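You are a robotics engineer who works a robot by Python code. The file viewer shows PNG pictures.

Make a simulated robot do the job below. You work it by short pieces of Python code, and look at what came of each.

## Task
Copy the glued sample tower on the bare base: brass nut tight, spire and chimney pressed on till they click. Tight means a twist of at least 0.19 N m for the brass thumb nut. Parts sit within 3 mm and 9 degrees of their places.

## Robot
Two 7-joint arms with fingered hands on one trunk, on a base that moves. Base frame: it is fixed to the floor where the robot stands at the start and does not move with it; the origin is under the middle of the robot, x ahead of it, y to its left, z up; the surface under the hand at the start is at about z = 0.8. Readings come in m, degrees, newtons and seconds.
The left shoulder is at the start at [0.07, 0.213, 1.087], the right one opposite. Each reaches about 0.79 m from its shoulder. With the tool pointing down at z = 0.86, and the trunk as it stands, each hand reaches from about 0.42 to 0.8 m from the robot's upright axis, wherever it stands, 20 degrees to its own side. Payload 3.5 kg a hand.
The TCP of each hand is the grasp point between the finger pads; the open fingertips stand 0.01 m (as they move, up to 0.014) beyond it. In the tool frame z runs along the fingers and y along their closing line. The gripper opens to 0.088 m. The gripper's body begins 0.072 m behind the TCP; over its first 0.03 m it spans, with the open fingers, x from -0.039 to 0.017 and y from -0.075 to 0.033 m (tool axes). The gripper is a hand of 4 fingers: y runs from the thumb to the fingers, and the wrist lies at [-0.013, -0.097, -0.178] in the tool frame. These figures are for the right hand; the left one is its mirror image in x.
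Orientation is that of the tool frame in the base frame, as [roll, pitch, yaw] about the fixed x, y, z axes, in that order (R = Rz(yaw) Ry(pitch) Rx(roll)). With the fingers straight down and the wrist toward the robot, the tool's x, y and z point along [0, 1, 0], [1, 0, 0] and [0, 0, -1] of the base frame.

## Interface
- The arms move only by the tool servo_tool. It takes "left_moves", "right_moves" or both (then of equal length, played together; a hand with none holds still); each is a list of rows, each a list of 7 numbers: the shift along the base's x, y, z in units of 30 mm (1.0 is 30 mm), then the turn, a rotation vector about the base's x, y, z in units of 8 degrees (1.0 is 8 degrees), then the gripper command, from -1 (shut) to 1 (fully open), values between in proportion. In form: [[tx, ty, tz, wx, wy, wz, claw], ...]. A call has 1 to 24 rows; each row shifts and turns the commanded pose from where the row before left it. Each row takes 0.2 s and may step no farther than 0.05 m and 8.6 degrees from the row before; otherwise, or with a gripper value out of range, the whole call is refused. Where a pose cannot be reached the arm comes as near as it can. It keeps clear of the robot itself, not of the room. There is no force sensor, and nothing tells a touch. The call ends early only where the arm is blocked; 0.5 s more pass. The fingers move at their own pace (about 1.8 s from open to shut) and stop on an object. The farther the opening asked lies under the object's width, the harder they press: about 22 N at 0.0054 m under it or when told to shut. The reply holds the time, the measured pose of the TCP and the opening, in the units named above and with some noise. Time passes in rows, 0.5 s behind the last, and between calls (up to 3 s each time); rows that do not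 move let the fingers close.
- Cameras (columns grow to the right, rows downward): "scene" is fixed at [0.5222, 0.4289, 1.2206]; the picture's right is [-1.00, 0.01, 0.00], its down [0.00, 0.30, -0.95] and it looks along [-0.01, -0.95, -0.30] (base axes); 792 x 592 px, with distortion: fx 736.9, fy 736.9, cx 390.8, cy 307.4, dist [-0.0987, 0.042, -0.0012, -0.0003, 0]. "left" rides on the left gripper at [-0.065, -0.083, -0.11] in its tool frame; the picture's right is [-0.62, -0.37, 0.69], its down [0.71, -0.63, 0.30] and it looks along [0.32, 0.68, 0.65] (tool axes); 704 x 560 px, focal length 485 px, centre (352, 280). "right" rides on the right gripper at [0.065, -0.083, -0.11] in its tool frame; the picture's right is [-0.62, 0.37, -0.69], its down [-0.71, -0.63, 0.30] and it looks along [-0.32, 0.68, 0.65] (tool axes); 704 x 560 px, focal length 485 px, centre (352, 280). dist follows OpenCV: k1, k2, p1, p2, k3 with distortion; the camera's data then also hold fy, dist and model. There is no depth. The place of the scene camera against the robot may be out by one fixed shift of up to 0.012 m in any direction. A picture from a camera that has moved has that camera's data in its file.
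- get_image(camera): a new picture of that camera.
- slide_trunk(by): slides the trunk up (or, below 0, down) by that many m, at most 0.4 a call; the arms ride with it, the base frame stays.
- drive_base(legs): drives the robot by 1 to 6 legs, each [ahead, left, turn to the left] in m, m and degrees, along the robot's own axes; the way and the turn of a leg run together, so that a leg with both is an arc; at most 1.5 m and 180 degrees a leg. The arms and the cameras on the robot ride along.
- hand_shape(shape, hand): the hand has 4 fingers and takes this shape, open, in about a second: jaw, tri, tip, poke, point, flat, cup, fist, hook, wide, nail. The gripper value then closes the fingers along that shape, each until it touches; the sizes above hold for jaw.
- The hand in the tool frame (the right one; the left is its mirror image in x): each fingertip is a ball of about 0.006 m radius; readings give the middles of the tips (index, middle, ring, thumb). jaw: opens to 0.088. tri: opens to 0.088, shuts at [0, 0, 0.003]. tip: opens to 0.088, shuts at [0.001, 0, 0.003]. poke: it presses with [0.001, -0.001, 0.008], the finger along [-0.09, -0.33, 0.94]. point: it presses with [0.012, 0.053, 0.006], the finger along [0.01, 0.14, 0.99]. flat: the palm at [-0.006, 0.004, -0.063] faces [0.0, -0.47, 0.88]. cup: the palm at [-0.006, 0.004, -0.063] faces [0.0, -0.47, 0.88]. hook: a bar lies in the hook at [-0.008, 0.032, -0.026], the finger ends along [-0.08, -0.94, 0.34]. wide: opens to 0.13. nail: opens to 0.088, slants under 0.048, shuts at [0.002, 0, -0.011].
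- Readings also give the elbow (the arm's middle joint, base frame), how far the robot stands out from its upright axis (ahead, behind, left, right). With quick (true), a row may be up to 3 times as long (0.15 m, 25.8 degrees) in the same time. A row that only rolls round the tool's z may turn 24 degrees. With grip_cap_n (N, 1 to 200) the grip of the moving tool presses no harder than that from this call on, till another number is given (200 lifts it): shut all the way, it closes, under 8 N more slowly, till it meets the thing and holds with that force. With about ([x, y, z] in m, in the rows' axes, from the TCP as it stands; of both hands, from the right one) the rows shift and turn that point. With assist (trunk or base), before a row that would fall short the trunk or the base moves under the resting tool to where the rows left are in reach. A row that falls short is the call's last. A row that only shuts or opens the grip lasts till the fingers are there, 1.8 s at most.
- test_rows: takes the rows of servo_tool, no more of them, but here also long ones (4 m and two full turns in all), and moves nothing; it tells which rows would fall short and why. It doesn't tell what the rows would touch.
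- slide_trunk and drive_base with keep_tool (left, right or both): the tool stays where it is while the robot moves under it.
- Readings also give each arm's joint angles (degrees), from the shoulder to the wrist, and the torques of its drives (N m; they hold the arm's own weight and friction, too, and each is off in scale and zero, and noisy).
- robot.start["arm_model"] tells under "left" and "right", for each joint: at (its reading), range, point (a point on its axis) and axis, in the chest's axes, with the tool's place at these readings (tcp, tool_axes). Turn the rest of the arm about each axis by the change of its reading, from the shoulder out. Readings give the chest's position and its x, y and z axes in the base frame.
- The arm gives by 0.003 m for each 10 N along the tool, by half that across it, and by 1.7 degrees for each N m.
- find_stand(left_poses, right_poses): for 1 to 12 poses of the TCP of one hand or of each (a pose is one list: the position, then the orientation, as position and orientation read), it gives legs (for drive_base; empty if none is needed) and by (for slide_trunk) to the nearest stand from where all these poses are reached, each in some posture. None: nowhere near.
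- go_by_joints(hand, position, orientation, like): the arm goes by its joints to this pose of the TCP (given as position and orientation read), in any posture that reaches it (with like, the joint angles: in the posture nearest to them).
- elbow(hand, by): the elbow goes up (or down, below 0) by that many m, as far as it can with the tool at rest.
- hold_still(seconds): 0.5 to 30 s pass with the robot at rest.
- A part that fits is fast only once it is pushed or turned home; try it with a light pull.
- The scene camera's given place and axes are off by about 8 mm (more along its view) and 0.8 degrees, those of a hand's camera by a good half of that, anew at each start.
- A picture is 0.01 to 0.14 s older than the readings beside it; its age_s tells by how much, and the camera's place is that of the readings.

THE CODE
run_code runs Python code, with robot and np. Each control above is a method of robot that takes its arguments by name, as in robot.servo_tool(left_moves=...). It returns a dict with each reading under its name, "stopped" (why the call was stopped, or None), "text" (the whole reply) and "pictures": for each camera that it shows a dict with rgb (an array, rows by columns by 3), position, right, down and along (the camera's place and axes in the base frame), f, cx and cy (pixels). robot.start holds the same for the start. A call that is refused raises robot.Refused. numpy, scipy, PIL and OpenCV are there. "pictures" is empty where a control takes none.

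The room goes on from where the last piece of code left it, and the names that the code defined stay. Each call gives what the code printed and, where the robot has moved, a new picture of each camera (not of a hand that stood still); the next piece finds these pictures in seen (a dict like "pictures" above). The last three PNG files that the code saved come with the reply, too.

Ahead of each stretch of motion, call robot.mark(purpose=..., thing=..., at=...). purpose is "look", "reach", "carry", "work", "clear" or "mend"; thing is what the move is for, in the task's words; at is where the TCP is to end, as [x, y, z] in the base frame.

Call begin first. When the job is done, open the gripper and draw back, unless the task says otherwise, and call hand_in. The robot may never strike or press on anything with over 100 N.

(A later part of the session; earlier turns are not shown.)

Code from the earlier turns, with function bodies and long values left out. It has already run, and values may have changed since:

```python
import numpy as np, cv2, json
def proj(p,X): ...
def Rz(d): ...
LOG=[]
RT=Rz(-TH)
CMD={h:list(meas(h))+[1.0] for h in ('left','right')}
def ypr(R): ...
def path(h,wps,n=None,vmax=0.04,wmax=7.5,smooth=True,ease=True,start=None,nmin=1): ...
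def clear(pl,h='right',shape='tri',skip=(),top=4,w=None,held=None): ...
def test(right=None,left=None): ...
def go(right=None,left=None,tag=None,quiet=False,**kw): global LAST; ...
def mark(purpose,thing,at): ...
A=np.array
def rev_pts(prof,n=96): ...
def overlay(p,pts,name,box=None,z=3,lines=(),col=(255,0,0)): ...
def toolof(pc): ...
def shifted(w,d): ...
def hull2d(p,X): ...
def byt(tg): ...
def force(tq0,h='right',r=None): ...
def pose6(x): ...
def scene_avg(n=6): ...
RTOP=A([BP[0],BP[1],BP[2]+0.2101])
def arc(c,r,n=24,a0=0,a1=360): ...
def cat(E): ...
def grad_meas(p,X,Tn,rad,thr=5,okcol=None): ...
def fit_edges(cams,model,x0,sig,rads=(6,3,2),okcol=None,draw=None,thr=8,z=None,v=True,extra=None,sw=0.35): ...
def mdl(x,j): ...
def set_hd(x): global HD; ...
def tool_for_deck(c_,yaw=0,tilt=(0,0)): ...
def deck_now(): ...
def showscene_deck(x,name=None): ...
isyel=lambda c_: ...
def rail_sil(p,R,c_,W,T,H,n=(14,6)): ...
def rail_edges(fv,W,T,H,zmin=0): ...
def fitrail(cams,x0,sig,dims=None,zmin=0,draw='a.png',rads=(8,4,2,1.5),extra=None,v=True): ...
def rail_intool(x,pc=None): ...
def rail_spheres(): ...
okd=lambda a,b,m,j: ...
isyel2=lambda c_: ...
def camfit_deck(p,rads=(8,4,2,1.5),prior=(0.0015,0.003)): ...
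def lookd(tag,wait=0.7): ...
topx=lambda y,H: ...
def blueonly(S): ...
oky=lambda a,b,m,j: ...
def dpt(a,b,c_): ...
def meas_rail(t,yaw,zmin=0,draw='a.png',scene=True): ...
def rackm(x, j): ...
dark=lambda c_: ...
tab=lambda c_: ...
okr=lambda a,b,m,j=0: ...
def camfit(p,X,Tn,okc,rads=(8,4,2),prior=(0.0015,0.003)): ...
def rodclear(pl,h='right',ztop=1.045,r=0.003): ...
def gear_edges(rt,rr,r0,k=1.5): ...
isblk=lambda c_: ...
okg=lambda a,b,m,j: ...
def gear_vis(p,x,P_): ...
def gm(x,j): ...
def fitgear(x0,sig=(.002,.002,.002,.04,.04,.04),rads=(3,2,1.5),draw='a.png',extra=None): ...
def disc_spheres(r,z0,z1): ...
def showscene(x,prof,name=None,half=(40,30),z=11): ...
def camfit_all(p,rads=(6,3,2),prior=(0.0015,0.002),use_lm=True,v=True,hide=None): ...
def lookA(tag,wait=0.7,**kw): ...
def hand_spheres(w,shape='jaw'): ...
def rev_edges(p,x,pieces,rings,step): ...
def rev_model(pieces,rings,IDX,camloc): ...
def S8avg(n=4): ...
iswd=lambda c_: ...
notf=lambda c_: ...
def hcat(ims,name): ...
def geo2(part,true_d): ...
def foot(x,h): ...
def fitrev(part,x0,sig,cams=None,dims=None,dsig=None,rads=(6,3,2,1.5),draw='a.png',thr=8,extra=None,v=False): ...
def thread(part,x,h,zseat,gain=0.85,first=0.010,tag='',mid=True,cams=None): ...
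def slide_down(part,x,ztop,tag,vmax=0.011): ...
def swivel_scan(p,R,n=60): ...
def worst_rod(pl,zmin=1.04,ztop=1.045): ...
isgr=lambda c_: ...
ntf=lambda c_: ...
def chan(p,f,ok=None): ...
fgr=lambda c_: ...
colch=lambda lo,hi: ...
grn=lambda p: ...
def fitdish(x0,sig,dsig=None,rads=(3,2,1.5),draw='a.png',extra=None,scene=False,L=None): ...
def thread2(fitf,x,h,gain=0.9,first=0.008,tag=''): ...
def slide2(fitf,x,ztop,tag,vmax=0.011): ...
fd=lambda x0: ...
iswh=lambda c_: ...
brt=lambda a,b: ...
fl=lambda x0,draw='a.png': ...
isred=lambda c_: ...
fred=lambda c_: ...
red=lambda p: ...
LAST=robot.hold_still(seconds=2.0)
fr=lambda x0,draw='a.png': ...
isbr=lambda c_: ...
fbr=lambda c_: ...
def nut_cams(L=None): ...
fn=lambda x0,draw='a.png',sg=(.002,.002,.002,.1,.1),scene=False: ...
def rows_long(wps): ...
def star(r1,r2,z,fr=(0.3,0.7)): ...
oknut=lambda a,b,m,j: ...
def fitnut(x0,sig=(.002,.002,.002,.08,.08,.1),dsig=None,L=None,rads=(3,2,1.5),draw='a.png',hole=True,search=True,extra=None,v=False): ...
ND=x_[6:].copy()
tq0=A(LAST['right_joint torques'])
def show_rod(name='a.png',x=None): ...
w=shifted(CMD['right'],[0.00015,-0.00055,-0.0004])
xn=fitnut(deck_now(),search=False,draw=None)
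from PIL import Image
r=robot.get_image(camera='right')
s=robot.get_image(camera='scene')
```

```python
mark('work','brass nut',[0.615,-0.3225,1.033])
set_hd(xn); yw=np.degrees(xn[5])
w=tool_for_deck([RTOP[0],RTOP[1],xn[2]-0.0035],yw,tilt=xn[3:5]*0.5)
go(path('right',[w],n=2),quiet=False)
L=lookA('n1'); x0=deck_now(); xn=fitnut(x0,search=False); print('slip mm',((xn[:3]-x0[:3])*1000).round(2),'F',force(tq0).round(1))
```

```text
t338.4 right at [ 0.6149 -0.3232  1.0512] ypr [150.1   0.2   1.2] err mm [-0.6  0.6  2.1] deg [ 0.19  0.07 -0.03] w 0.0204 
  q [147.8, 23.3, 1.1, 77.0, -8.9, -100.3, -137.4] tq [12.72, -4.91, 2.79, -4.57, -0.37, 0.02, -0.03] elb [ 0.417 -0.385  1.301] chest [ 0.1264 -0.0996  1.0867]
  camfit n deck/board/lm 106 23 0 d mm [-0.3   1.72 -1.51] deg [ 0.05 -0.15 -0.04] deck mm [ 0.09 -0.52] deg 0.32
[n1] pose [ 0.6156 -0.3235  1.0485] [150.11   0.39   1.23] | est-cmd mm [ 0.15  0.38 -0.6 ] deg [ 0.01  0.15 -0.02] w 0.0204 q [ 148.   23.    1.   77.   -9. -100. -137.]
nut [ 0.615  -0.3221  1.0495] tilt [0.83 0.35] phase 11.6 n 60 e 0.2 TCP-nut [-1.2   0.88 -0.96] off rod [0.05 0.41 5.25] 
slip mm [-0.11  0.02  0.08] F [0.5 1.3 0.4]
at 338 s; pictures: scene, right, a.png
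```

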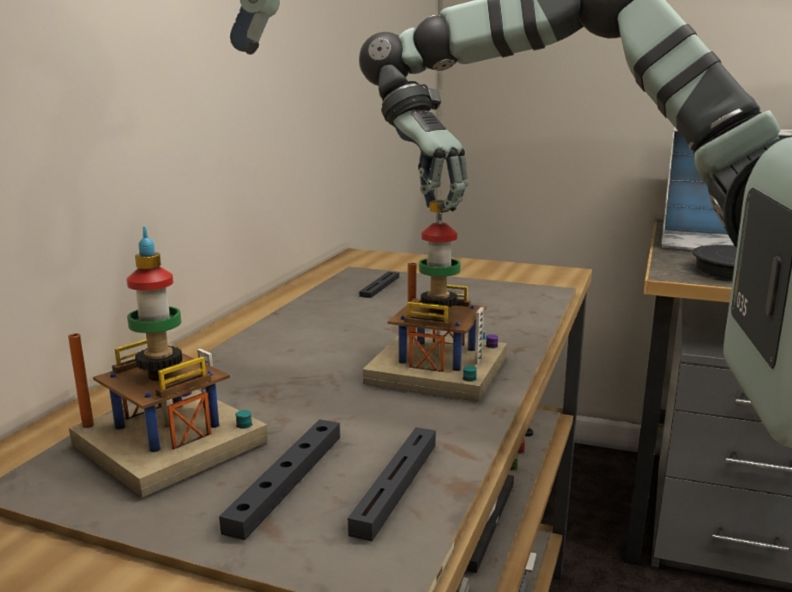

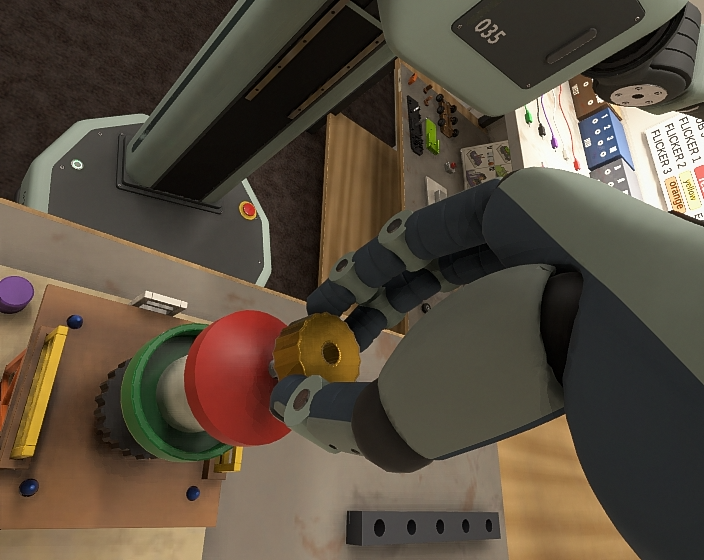

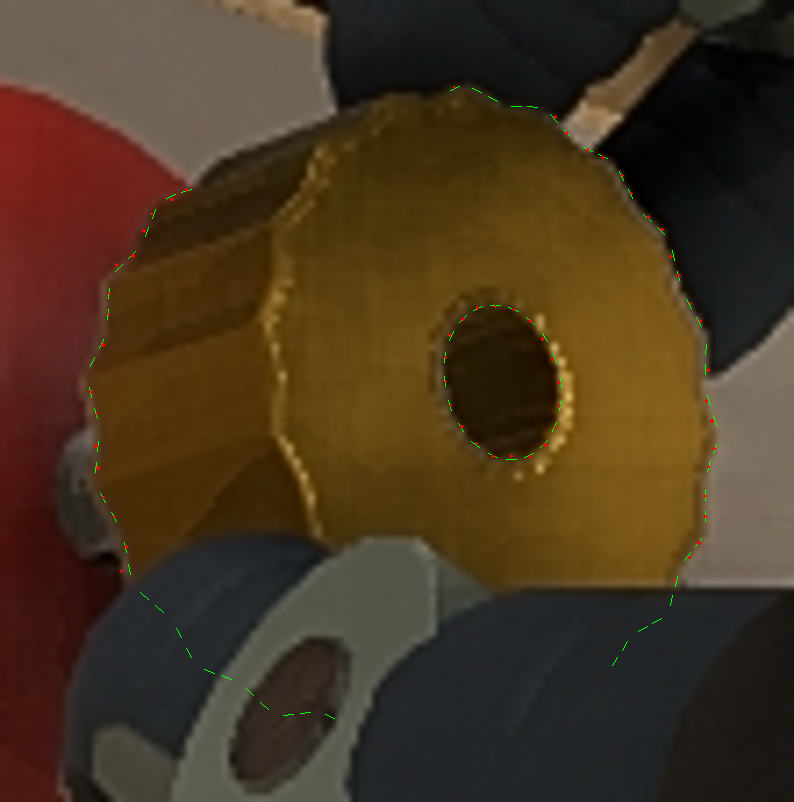

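```python
def nutdown(dz,tag,n=2):
    global xn
    set_hd(xn); yw=np.degrees(xn[5]); z0=xn[2]
    w=tool_for_deck([RTOP[0],RTOP[1]+0.0002,xn[2]-dz],yw,tilt=xn[3:5]*0.5)
    go(path('right',[w],n=n),quiet=True)
    L=lookA(tag); x0=deck_now(); xn=fitnut(x0,search=False,hole=False); print('went',round((z0-xn[2])*1000,2),'slip mm',((xn[:3]-x0[:3])*1000).round(2),'F',force(tq0).round(1),'gap to roof',round((xn[2]-0.012-1.021)*1000,1))
nutdown(0.0045,'n2')
```

```text
camfit n deck/board/lm 108 25 0 d mm [ 0.56  0.52 -2.12] deg [ 0.01  0.07 -0.03] deck mm [ 0.23 -0.56] deg 0.28
[n2] pose [ 0.6153 -0.3242  1.0442] [150.06  -0.22   1.46] | est-cmd mm [-0.26 -0.53  0.2 ] deg [ 0.24 -0.1  -0.06] w 0.0204 q [ 148.   23.    1.   78.   -9.  -99. -138.]
nut [ 0.6154 -0.3238  1.0457] tilt [ 1.42 -1.42] phase 12.1 n 42 e 0.25 TCP-nut [-0.14  0.39 -1.53] off rod [ 0.42 -1.28  1.52] 
went 3.73 slip mm [ 0.68 -0.95  0.56] F [-0.2 -0.3  1.1] gap to roof 12.7
at 339 s; pictures: scene, right, a.png
```

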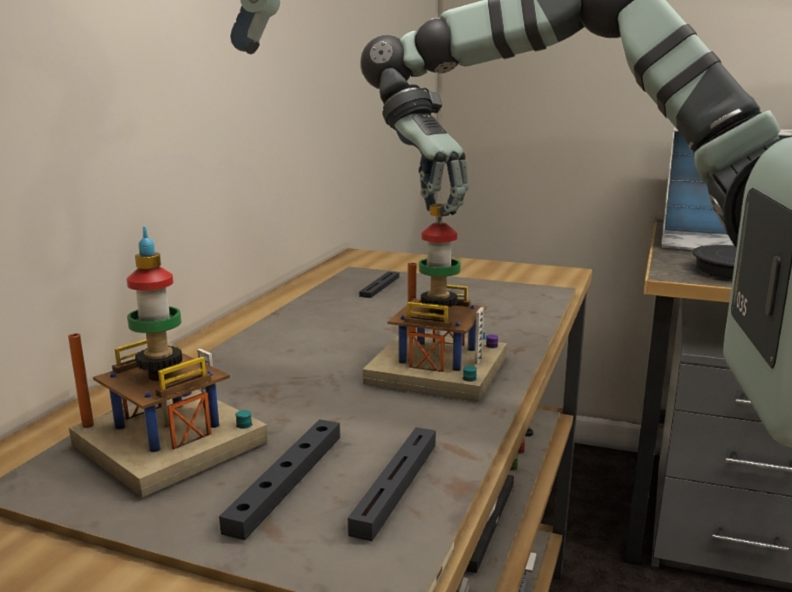

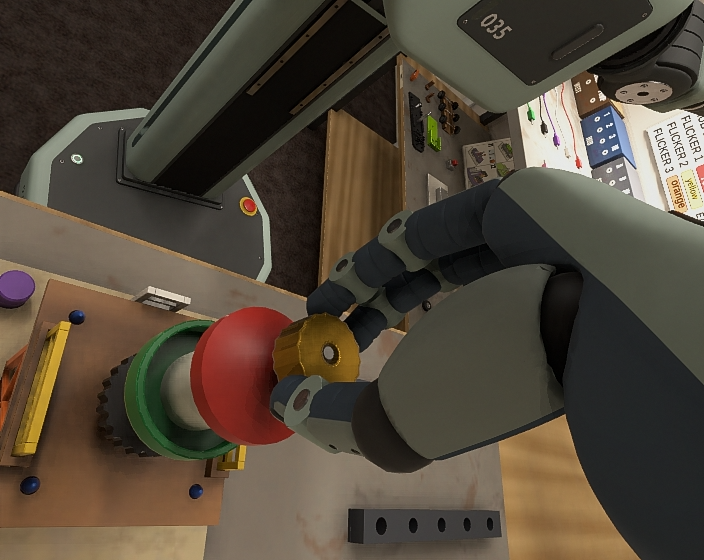

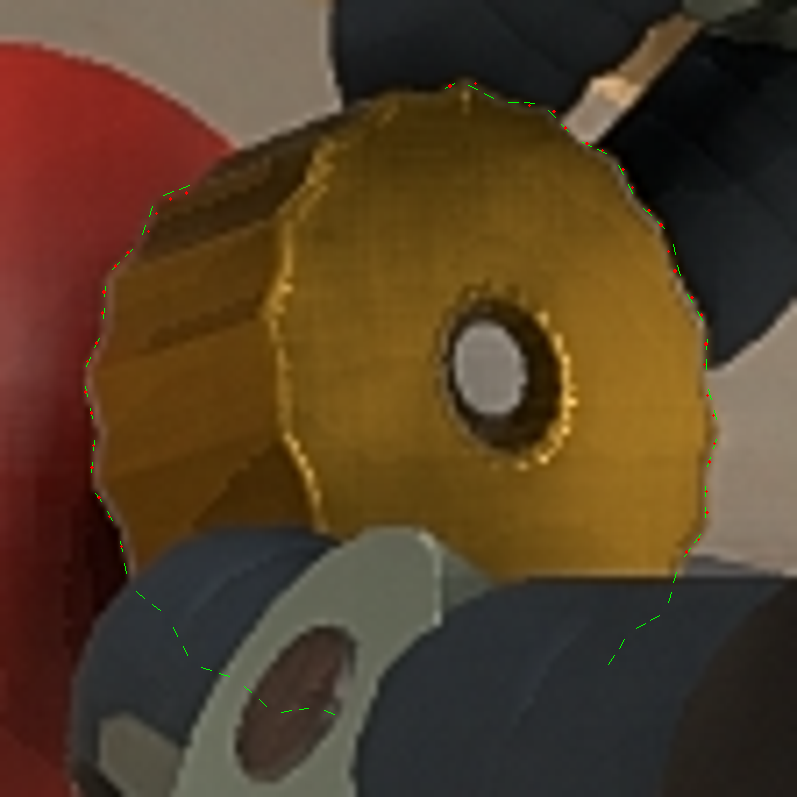

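```python
xn=deck_now(); print(xn)
def nutrel(L=None):
    # nut in the hand camera: centroid of brass pixels as a cheap slip gauge
    im=(L or LOG[-1])['p']['right']['rgb'].astype(float)[300:410,262:372]; m=(im[...,0]>2.0*im[...,2]+8)&(im[...,1]>0.55*im[...,0])&(im[...,0]>35)
    from scipy import ndimage as ni
    m=ni.binary_fill_holes(ni.binary_opening(m,iterations=1)); yy,xx=np.nonzero(m); return np.array([xx.mean()+262,yy.mean()+300,m.sum()]).round(2)
for t in ('i_nut','n1','n2'): print(t,nutrel(byt(t)))
def nutdown(dz,tag,n=2):
    global xn
    yw=np.degrees(xn[5]); z0=xn[2]
    w=tool_for_deck([RTOP[0],RTOP[1]+0.0002,xn[2]-dz],yw,tilt=xn[3:5]*0.5)
    go(path('right',[w],n=n),quiet=True)
    L=lookA(tag); xn=deck_now(); print('nut',xn[:3],'tilt',np.degrees(xn[3:5]).round(2),'went',round((z0-xn[2])*1000,2),'px',nutrel(),'F',force(tq0).round(1),'gap to roof',round((xn[2]-0.012-1.021)*1000,1))
nutdown(0.0045,'n3')
```

```text
[ 0.6147 -0.3228  1.0452  0.0055 -0.0012 -2.9394]
i_nut [ 317.31  349.63 4695.  ]
n1 [ 317.88  349.43 4645.  ]
n2 [ 317.34  349.76 4648.  ]
  camfit n deck/board/lm 102 26 0 d mm [-0.48  0.57 -1.34] deg [ 0.01  0.01 -0.02] deck mm [ 0.11 -0.62] deg 0.41
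[n3] pose [ 0.6153 -0.324   1.0394] [150.08  -0.22   1.47] | est-cmd mm [-0.29 -0.3  -0.36] deg [0.03 0.15 0.02] w 0.0204 q [ 148.   23.    0.   78.  -10.  -98. -138.]
nut [ 0.6147 -0.3226  1.0403] tilt [ 0.31 -0.07] went 4.86 px [ 317.85  349.59 4610.  ] F [ 0.2  1.1 -0.2] gap to roof 7.3
at 340 s; pictures: scene, right
```

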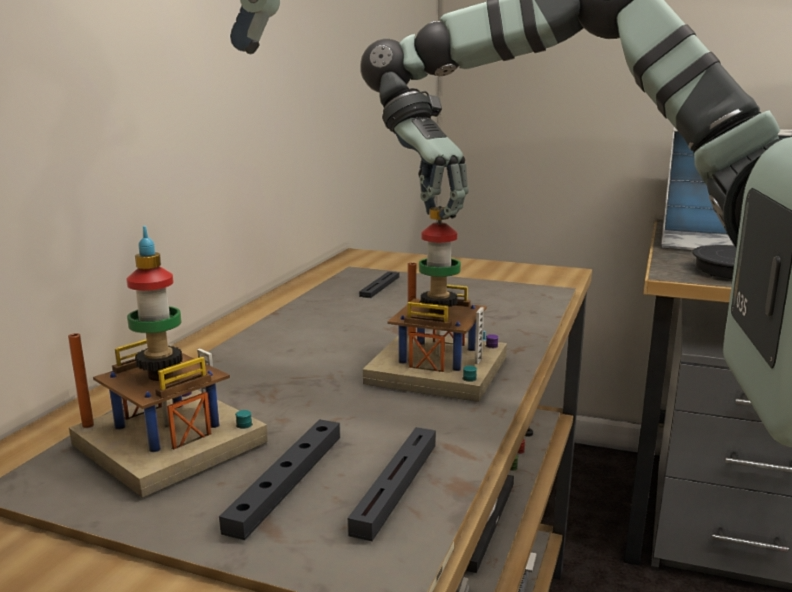

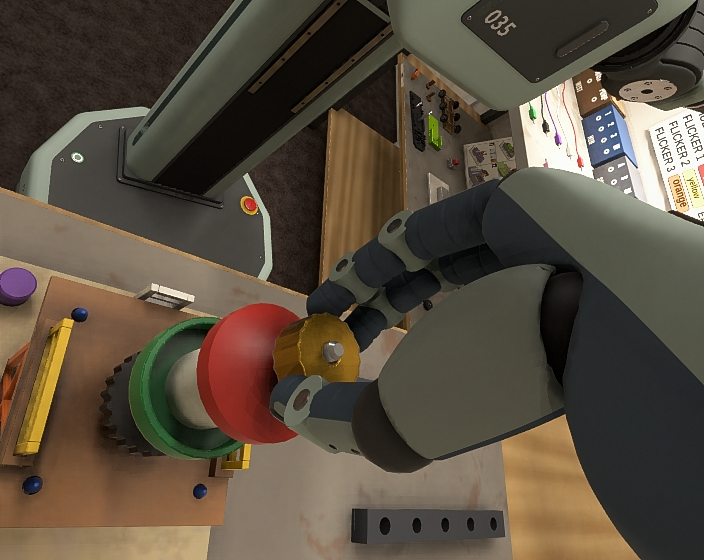

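```python
nutdown(0.0042,'n4')
```

```text
camfit n deck/board/lm 113 28 0 d mm [-0.3   1.43 -1.43] deg [-0.02  0.04 -0.03] deck mm [ 0.36 -0.64] deg 0.39
[n4] pose [ 0.6154 -0.324   1.0362] [150.12   0.25   1.69] | est-cmd mm [-0.21 -0.37  1.  ] deg [-0.49  0.2   0.04] w 0.0209 q [ 148.   23.   -0.   79.  -10.  -98. -138.]
nut [ 0.6148 -0.3227  1.0371] tilt [0.35 0.45] went 3.21 px [ 320.94  349.12 4273.  ] F [ 1.9  0.5 -0.8] gap to roof 4.1
at 341 s; pictures: scene, right
```

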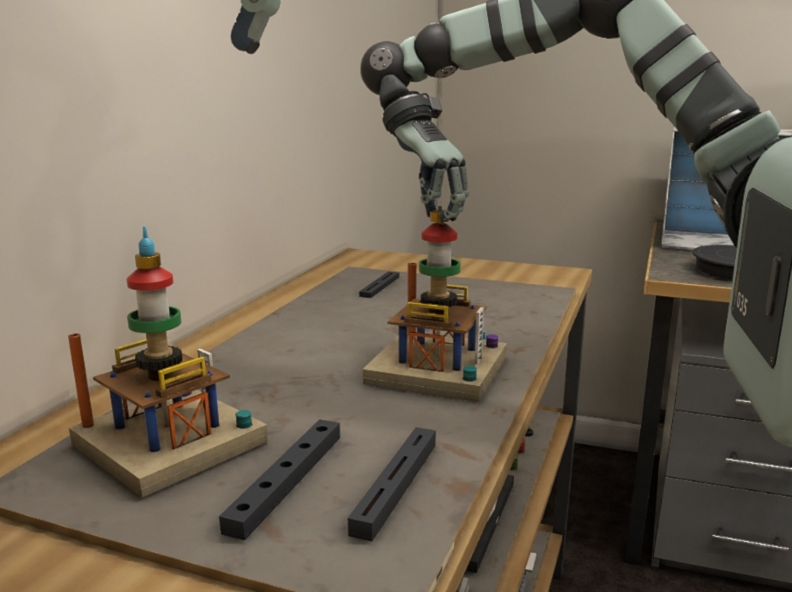

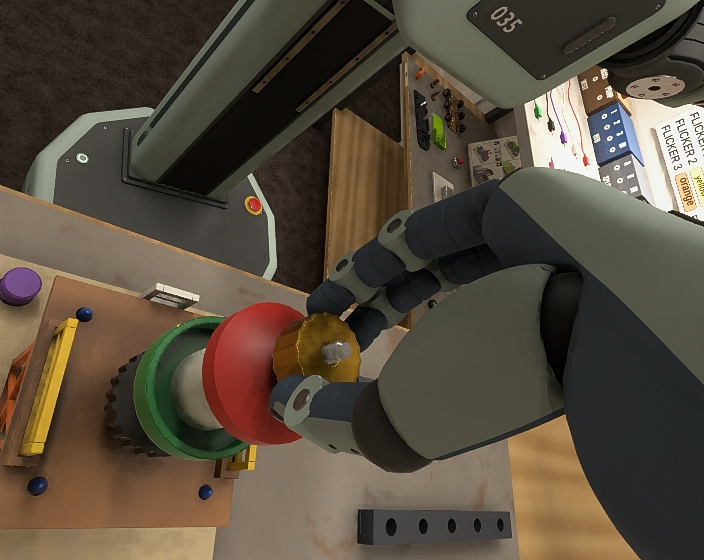

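```python
nutdown(0.003,'n5')
def crop(L,box=(255,290,385,420),z=5): return Image.fromarray(L['p']['right']['rgb']).crop(box).resize(((box[2]-box[0])*z,(box[3]-box[1])*z),Image.BICUBIC)
ims=[crop(byt(t)) for t in ('n3','n4','n5')]
W=Image.new('RGB',(1950,650)); [W.paste(im,(650*i,0)) for i,im in enumerate(ims)]; W.save('a.png')
print(LAST['right_joint torques'],tq0)
```

```text
camfit n deck/board/lm 114 28 0 d mm [-0.67  1.3  -2.16] deg [-0.03  0.01  0.  ] deck mm [ 0.26 -0.66] deg 0.42
[n5] pose [ 0.6152 -0.3239  1.035 ] [150.18  -0.14   1.88] | est-cmd mm [-0.35 -0.18  1.87] deg [ 0.02 -0.18  0.05] w 0.0218 q [ 147.   23.   -0.   79.  -10.  -97. -138.]
nut [ 0.6146 -0.3225  1.036 ] tilt [-0.    0.21] went 1.13 px [ 322.8   348.85 4398.  ] F [ 2.3  1.9 -6.3] gap to roof 3.0
[10.24, -4.72, 2.32, -3.88, -0.44, 0.77, -0.1] [12.34 -4.55  2.51 -4.73 -0.25 -0.44  0.05]
at 341 s; pictures: scene, a.png
```

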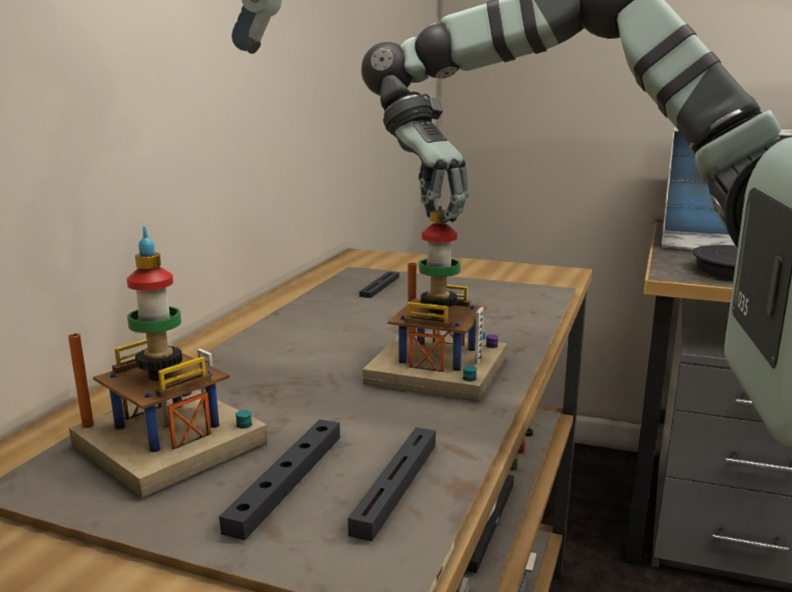

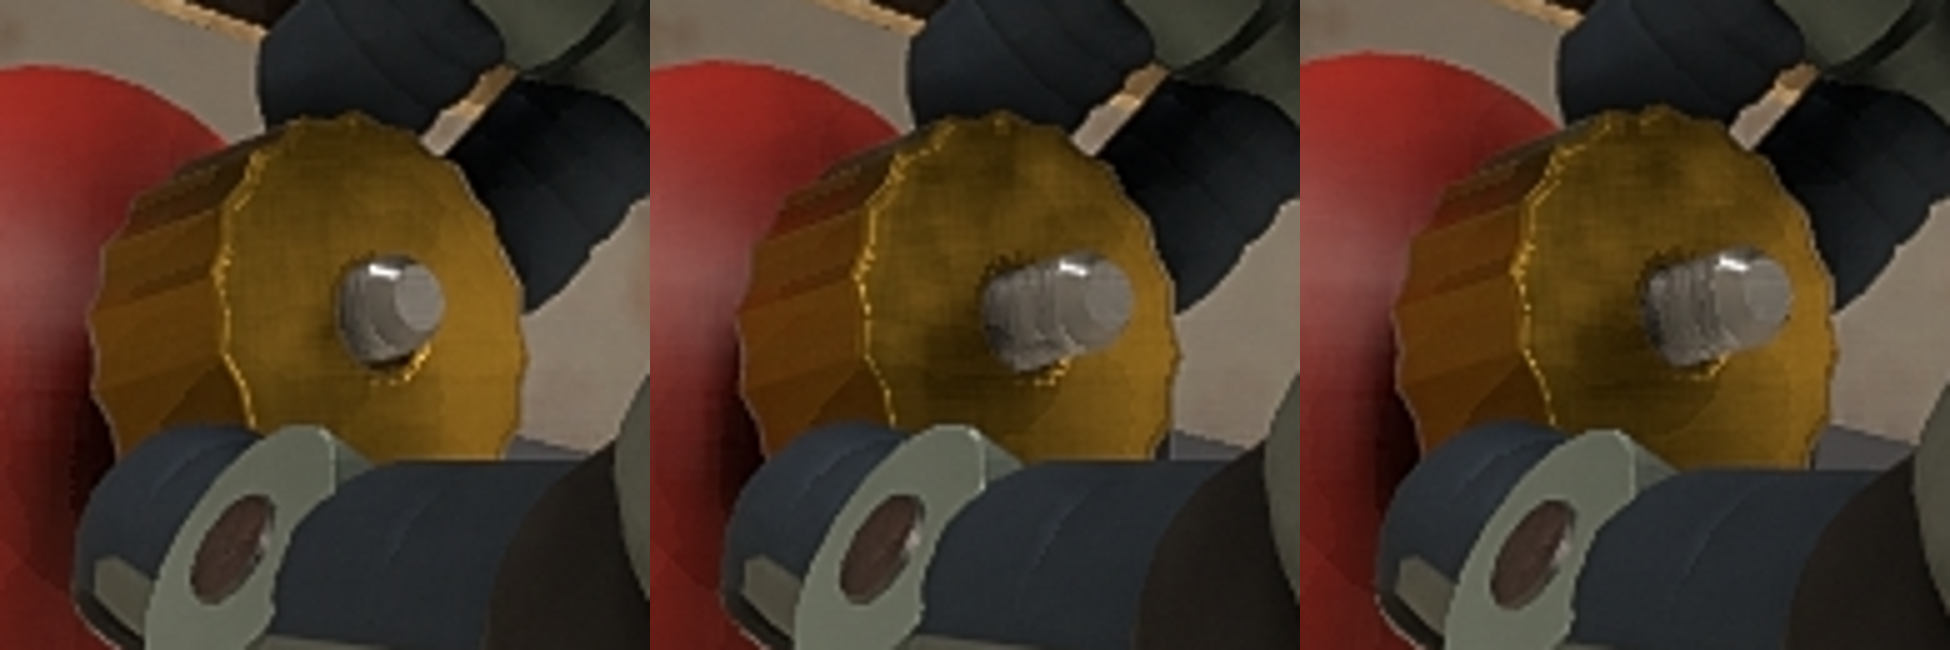

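```python
def turnpl(deg,dz=0.0,rate=8.0,c=None,start=None,shift=(0,0),claw_=None):
    p,R,cl=start or CMD['right']; c=A(c) if c is not None else p+R@HD[0]
    n=int(np.ceil(abs(deg)/rate+1)); v=np.ones(n); v[0]=v[-1]=0.5; t=np.cumsum(v)/v.sum()
    return [[c+Rz(deg*s)@(p-c)+A([shift[0]*s,shift[1]*s,dz*s]),Rz(deg*s)@R,cl if claw_ is None else claw_] for s in t]
S0=scene_avg(6)
pl=turnpl(-72,-0.0002)
test(pl); rodclear(pl[::3])
print(HD[0]*1000)
```

```text
every row is in reach
right fingertips at the last pose, as now bent (base frame): [[0.46, -0.504, 1.031], [0.472, -0.512, 1.032], [0.475, -0.533, 1.09], [0.448, -0.534, 1.033]]
rod clearance (forearm,hand): [(141, -3), (143, -3), (143, -2), (143, -2)] elbow [ 0.334 -0.488  1.287]
[-0.8752  1.1808 -0.9932]
at 341 s; pictures: scene
```

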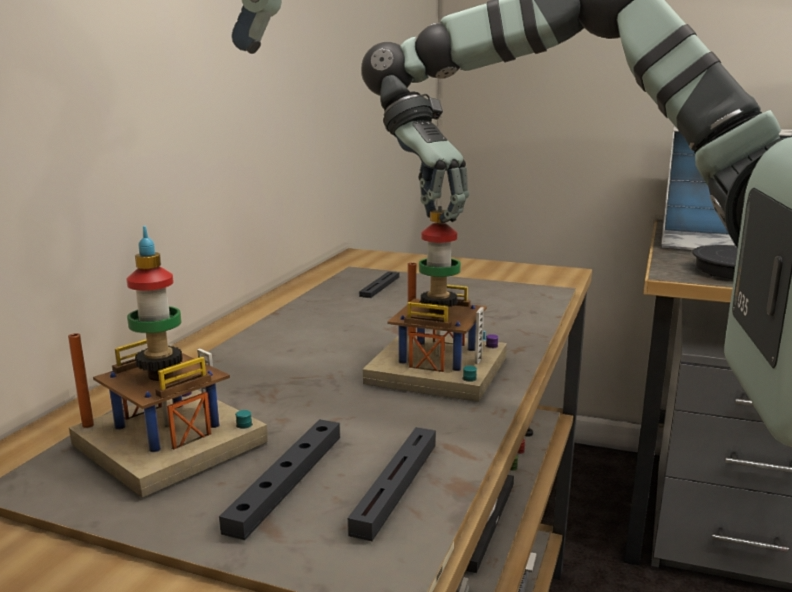

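```python
def wrench(r=None,h='right'):
    r=r or LAST; return A(r[h+'_joint torques'])
def scenediff(S0,name=None,box=(355,215,520,405)):
    S=scene_avg(6); out=[]
    import cv2
    for b in ((365,355,500,400),(415,222,462,300)):
        a=S0['rgb'][b[1]:b[3],b[0]:b[2]].astype(np.float32).mean(2); c=S['rgb'][b[1]:b[3],b[0]:b[2]].astype(np.float32).mean(2)
        M=np.eye(2,3,dtype=np.float32)
        try: cc,M=cv2.findTransformECC(a,c,M,cv2.MOTION_TRANSLATION,(3,50,1e-5),None,3); out.append((M[:,2].round(2),round(cc,3)))
        except Exception as e: out.append(None)
    print('scene shift px (board, top):',out); return S
go(pl,quiet=False)
L=lookA('t1'); xn=deck_now(); print('nut',xn[:3],'tilt',np.degrees(xn[3:5]).round(2),'px',nutrel())
S1=scenediff(S0)
ims=[crop(byt(t)) for t in ('n5','t1')]
W=Image.new('RGB',(1300,650)); [W.paste(im,(650*i,0)) for i,im in enumerate(ims)]; W.save('a.png')
```

```text
t343.9 right at [ 0.6135 -0.3219  1.0369] ypr [78.  -0.1  1.9] err mm [-0.   1.6  2.1] deg [-0.01  0.04 -0.18] w 0.0204 
  q [168.8, 43.9, 5.7, 101.8, 18.5, -55.7, -92.1] tq [6.65, -8.35, 4.23, -3.48, -0.34, 0.03, 0.04] elb [ 0.333 -0.49   1.291] chest [ 0.1251 -0.1005  1.0865]
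  camfit n deck/board/lm 105 41 0 d mm [-0.54  0.31 -0.93] deg [-0.04 -0.02 -0.06] deck mm [-0.06 -0.48] deg 0.11
[t1] pose [ 0.6136 -0.3228  1.0346] [77.93 -0.31  1.94] | est-cmd mm [ 0.12  0.75 -0.25] deg [-0.09 -0.16 -0.25] w 0.0204 q [169.  44.   6. 102.  18. -56. -92.]
nut [ 0.6147 -0.3218  1.0355] tilt [0.04 0.16] px [ 326.94  350.48 3986.  ]
scene shift px (board, top): [(array([0.01, 0.05], dtype=float32), 0.944), (array([-0.11, -0.07], dtype=float32), 0.948)]
at 344 s; pictures: scene, right, a.png
```

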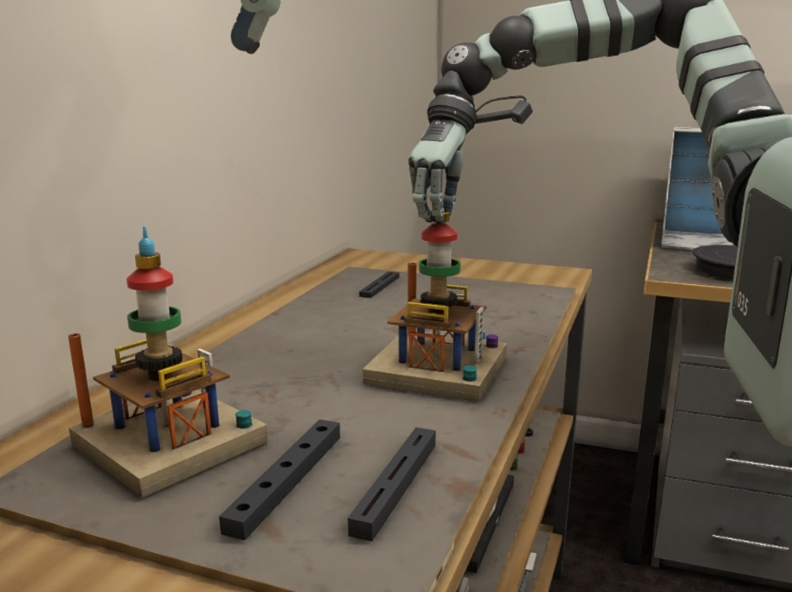

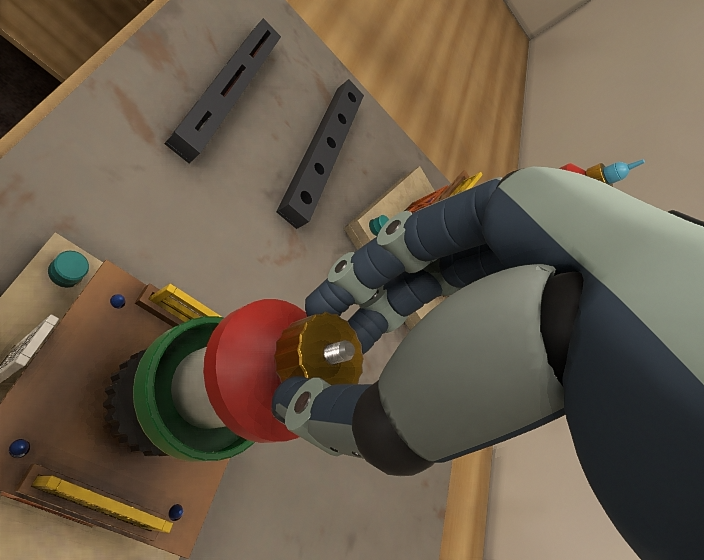

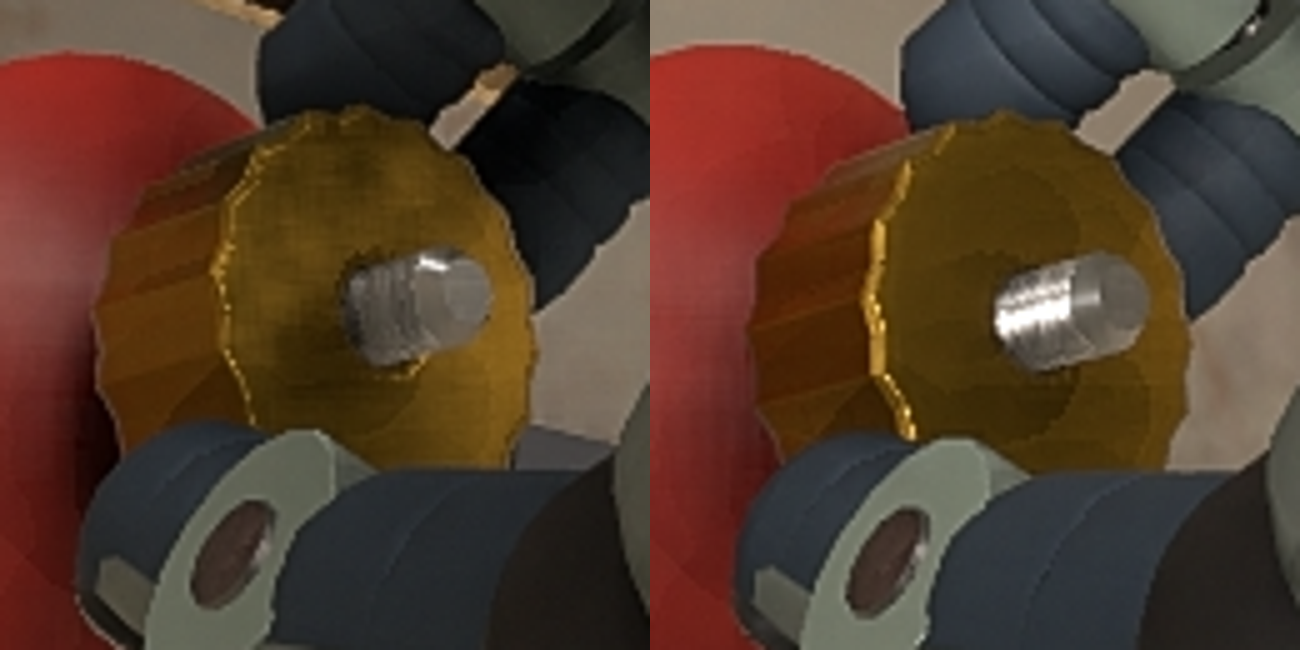

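```python
def fitnr(L=None,z0=None,draw=None,ph=None,v=True,zr=1.0442,sigz=0.0003):
    L=L or LOG[-1]; pc=L['pc']; best=None; z0=z0 or ZN
    d_=(pc['position']-RTOP)[:2]; d_/=np.linalg.norm(d_); az=np.degrees(np.arctan2(d_[1],d_[0]))
    for k in ((0,5,10,15) if ph is None else (ph,)):
        P0=(star(1,1,0)[0]@Rz(k).T)[:,:2]@d_; far=P0<-0.12; near=P0>0.3
        def md(y,j):
            d=ND; a=star(d[0],d[1],-d[4]); b=star(d[0],d[1],-d[2]+d[4]); P_,T_=cat([(a[0][far],a[1][far]),(b[0][near],b[1][near])]); R=Rz(np.degrees(y[3]))
            P1,T1=arc((y[0],y[1],y[4]-0.0004),0.0025,14,az+120,az+240); P1=P1.copy()
            e=A([-d_[1],d_[0],0]); zz=np.linspace(y[4]-0.0015,max(y[4]-0.005,y[2]+0.002),4)
            P2=np.vstack([A([y[0],y[1],z])+s*0.00295*e for s in (-1,1) for z in zz]); T2=np.tile([0,0,1.],(8,1))
            return np.vstack([P_@R.T+A([y[0],y[1],y[2]]),P1,P2]),np.vstack([T_@R.T,T1,T2])
        x=fit_edges([pc],md,[RTOP[0],RTOP[1],z0,np.radians(k),zr],[.001,.001,.002,.1,sigz],rads=(3,2,1.5),okcol=oknut,thr=5,v=False)
        ok,m,n=grad_meas(pc,*md(x,0),1.5,5,lambda a,b,m:oknut(a,b,m,0)); e=np.mean(np.minimum(abs(((proj(pc,md(x,0)[0])-m)*n).sum(1)[ok]),0.7))
        if best is None or e<best[0]: best=(e,x,md,int(ok.sum()))
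    e,x,md,n=best
    if draw: fit_edges([pc],md,x,np.full(len(x),1e-7),rads=(1.5,),okcol=oknut,thr=5,v=False,draw=draw)
    tp,tR=toolof(pc); yw=ypr(tR)[0]; L['nut']=x; L['ht']=tR.T@(x[:3]-tp)
    if v: print(L['tag'],'yaw',yw,'axis off mm',((x[:2]-RTOP[:2])*1000).round(2),'nut z',x[2].round(5),'rod out mm',round((x[4]-x[2])*1000,2),'phase',round(np.degrees(x[3])%20,1),'rel hand',round((np.degrees(x[3])-yw)%20,1),'n',n,'e',round(e,2),'nut in tool mm',(L['ht']*1000).round(2))
    return x
ZN=1.0368
fitnr(byt('n3'),1.040); fitnr(byt('n4')); fitnr(byt('n5'),draw='a.png'); fitnr(byt('t1'),draw='b.png')
```

```text
n3 yaw 150.08 axis off mm [-0.23 -0.49] nut z 1.0406 rod out mm 3.53 phase 9.9 rel hand 19.8 n 55 e 0.36 nut in tool mm [-0.57  0.93 -1.26]
n4 yaw 150.12 axis off mm [ 0.12 -0.68] nut z 1.03773 rod out mm 6.65 phase 11.5 rel hand 1.3 n 45 e 0.34 nut in tool mm [-0.59  0.62 -1.58]
n5 yaw 150.18 axis off mm [ 0.06 -1.17] nut z 1.03806 rod out mm 6.61 phase 10.2 rel hand 0.0 n 54 e 0.37 nut in tool mm [-0.06  0.16 -3.03]
t1 yaw 77.93 axis off mm [-0.5   0.11] nut z 1.03712 rod out mm 6.99 phase 3.3 rel hand 5.4 n 36 e 0.15 nut in tool mm [-0.75  0.43 -2.55]
at 344 s; pictures: a.png, b.png
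```

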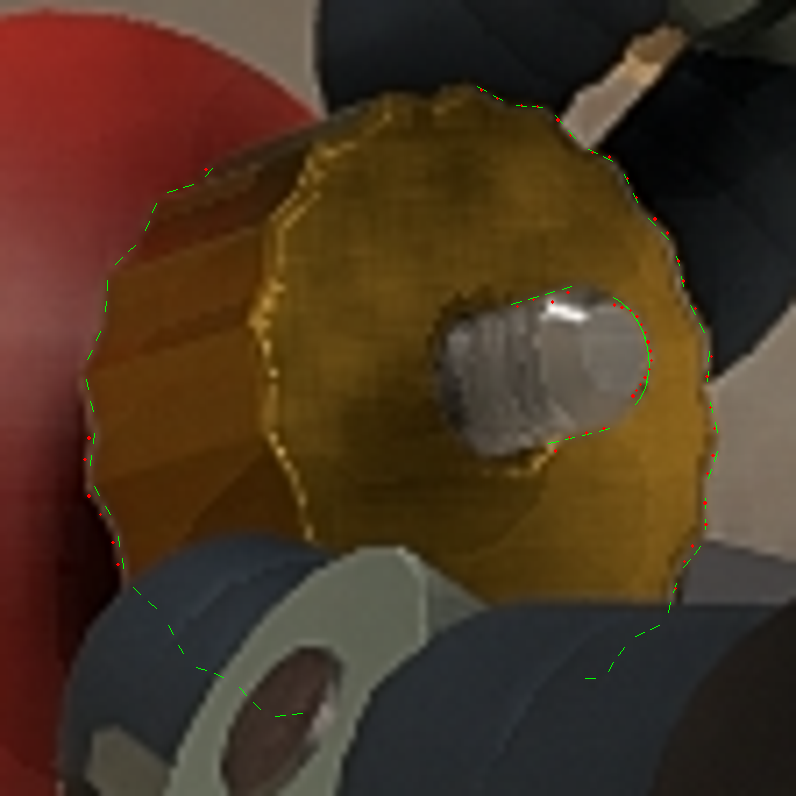

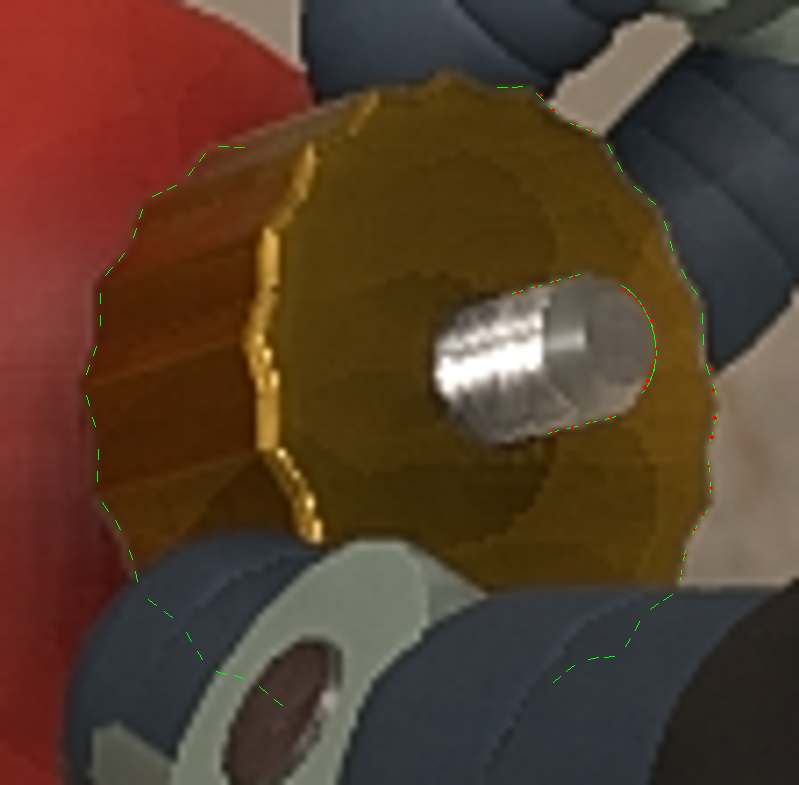

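```python
HT0=A([-0.0006,0.0009])
def stroke(deg,tag,dz=0.0,gain=0.7,rate=8.0,draw='a.png',**kw):
    global ZN
    L=LOG[-1]; R=CMD['right'][1]; d=R[:2,:2]@(L['ht'][:2]-HT0)*gain
    pl=turnpl(deg,dz,rate,c=L['nut'][:3],shift=d)
    go(pl,quiet=True,**kw); L=lookA(tag); x=fitnr(draw=draw); ZN=x[2]; print('tq',LAST['right_joint torques'],'tips',LAST['right_fingertips']); scenediff(S0)
ZN=1.037
pl=turnpl(-178,-0.0005,c=RTOP); test(pl); clear(pl,w=0.021)
stroke(-88,'t2',dz=-0.0003)
```

```text
every row is in reach
right fingertips at the last pose, as now bent (base frame): [[0.46, -0.537, 1.031], [0.446, -0.53, 1.031], [0.444, -0.509, 1.09], [0.47, -0.506, 1.033]]
n 24 ik 0.1 q [148.   3.  18.  91.  82. -51.  55.] clear mm: [('roofU', 4, 24, 0), ('rod', 7, 1, 28), ('roofT', 14, 24, 0), ('lantT', 22, 24, 0)]
  camfit n deck/board/lm 93 30 0 d mm [-1.55  1.18 -0.42] deg [-0.03  0.02 -0.08] deck mm [ 0.07 -0.09] deg 0.12
[t2] pose [ 0.6139 -0.321   1.0346] [-10.12  -0.28   1.45] | est-cmd mm [-0.22  0.92  0.35] deg [-0.06 -0.48 -0.05] w 0.0192 q [162.  49.  42. 123.  73.  -7.  -9.]
t2 yaw -10.12 axis off mm [-0.65  0.35] nut z 1.03735 rod out mm 7.11 phase 15.4 rel hand 5.5 n 39 e 0.17 nut in tool mm [-1.07  0.55 -2.73]
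tq [6.85, -6.51, 4.41, -2.46, -0.45, 0.07, 0.11] tips [[0.008, 0.0134, 0.0032], [-0.0078, 0.0154, 0.0025], [-0.0205, -0.003, -0.056], [0.0003, -0.0162, 0.0024]]
scene shift px (board, top): [(array([0.01, 0.04], dtype=float32), 0.92), (array([ 0.06, -0.12], dtype=float32), 0.953)]
at 347 s; pictures: scene, right, a.png
```

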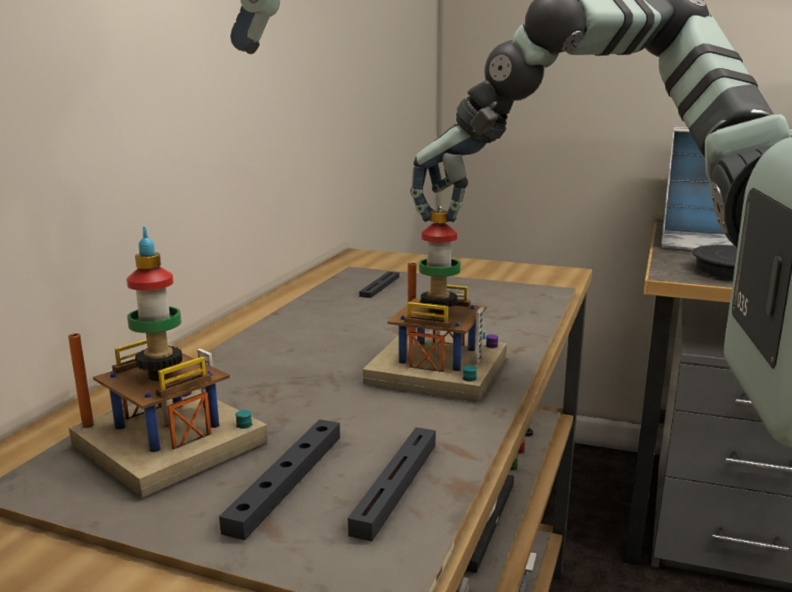

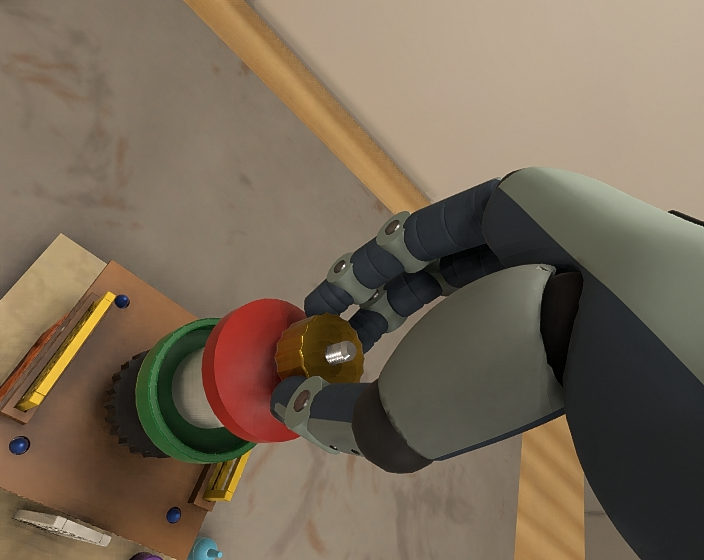

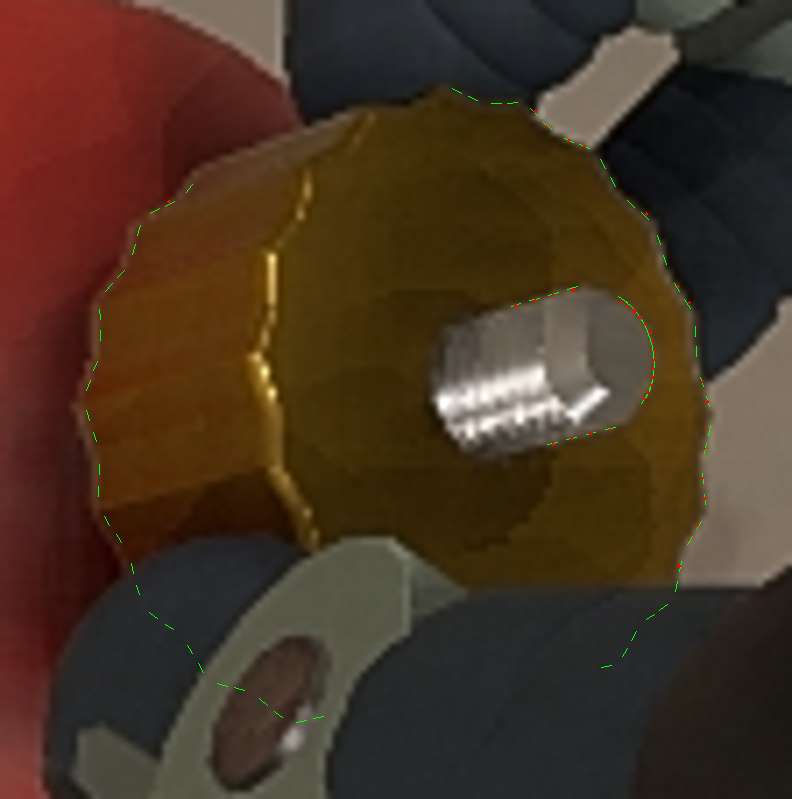

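```python
stroke(-92,'t3',dz=-0.0001); print(LAST['right joints allow a turn about the tool\'s z of'],LAST['right_joint angles'],RT@LAST['right_elbow'])
```

```text
camfit n deck/board/lm 124 27 0 d mm [-0.86 -0.66 -1.65] deg [-0.07 -0.05 -0.07] deck mm [ 0.55 -0.06] deg 0.1
[t3] pose [ 0.6162 -0.3216  1.0341] [-101.95   -0.3     2.02] | est-cmd mm [ 1.    0.44 -0.44] deg [ 0.56 -0.1   0.17] w 0.0208 q [151.  -4.  10.  94.  70. -57.  62.]
t3 yaw -101.95 axis off mm [ 0.15 -0.26] nut z 1.03599 rod out mm 8.1 phase 4.8 rel hand 6.8 n 51 e 0.31 nut in tool mm [-0.81  1.27 -1.93]
tq [10.4, -0.17, 0.52, -4.57, 0.08, -0.06, 0.09] tips [[0.0076, 0.015, 0.0028], [-0.0069, 0.0165, 0.0036], [-0.0205, -0.003, -0.056], [0.0013, -0.0158, 0.0022]]
scene shift px (board, top): [(array([-0.08,  0.1 ], dtype=float32), 0.985), (array([-0.02, -0.01], dtype=float32), 0.962)]
[30.0, -330.0] [151.2, -3.7, 9.8, 94.4, 69.5, -57.2, 61.7] [ 0.3896 -0.2472  1.3323]
at 350 s; pictures: scene, right, a.png
```

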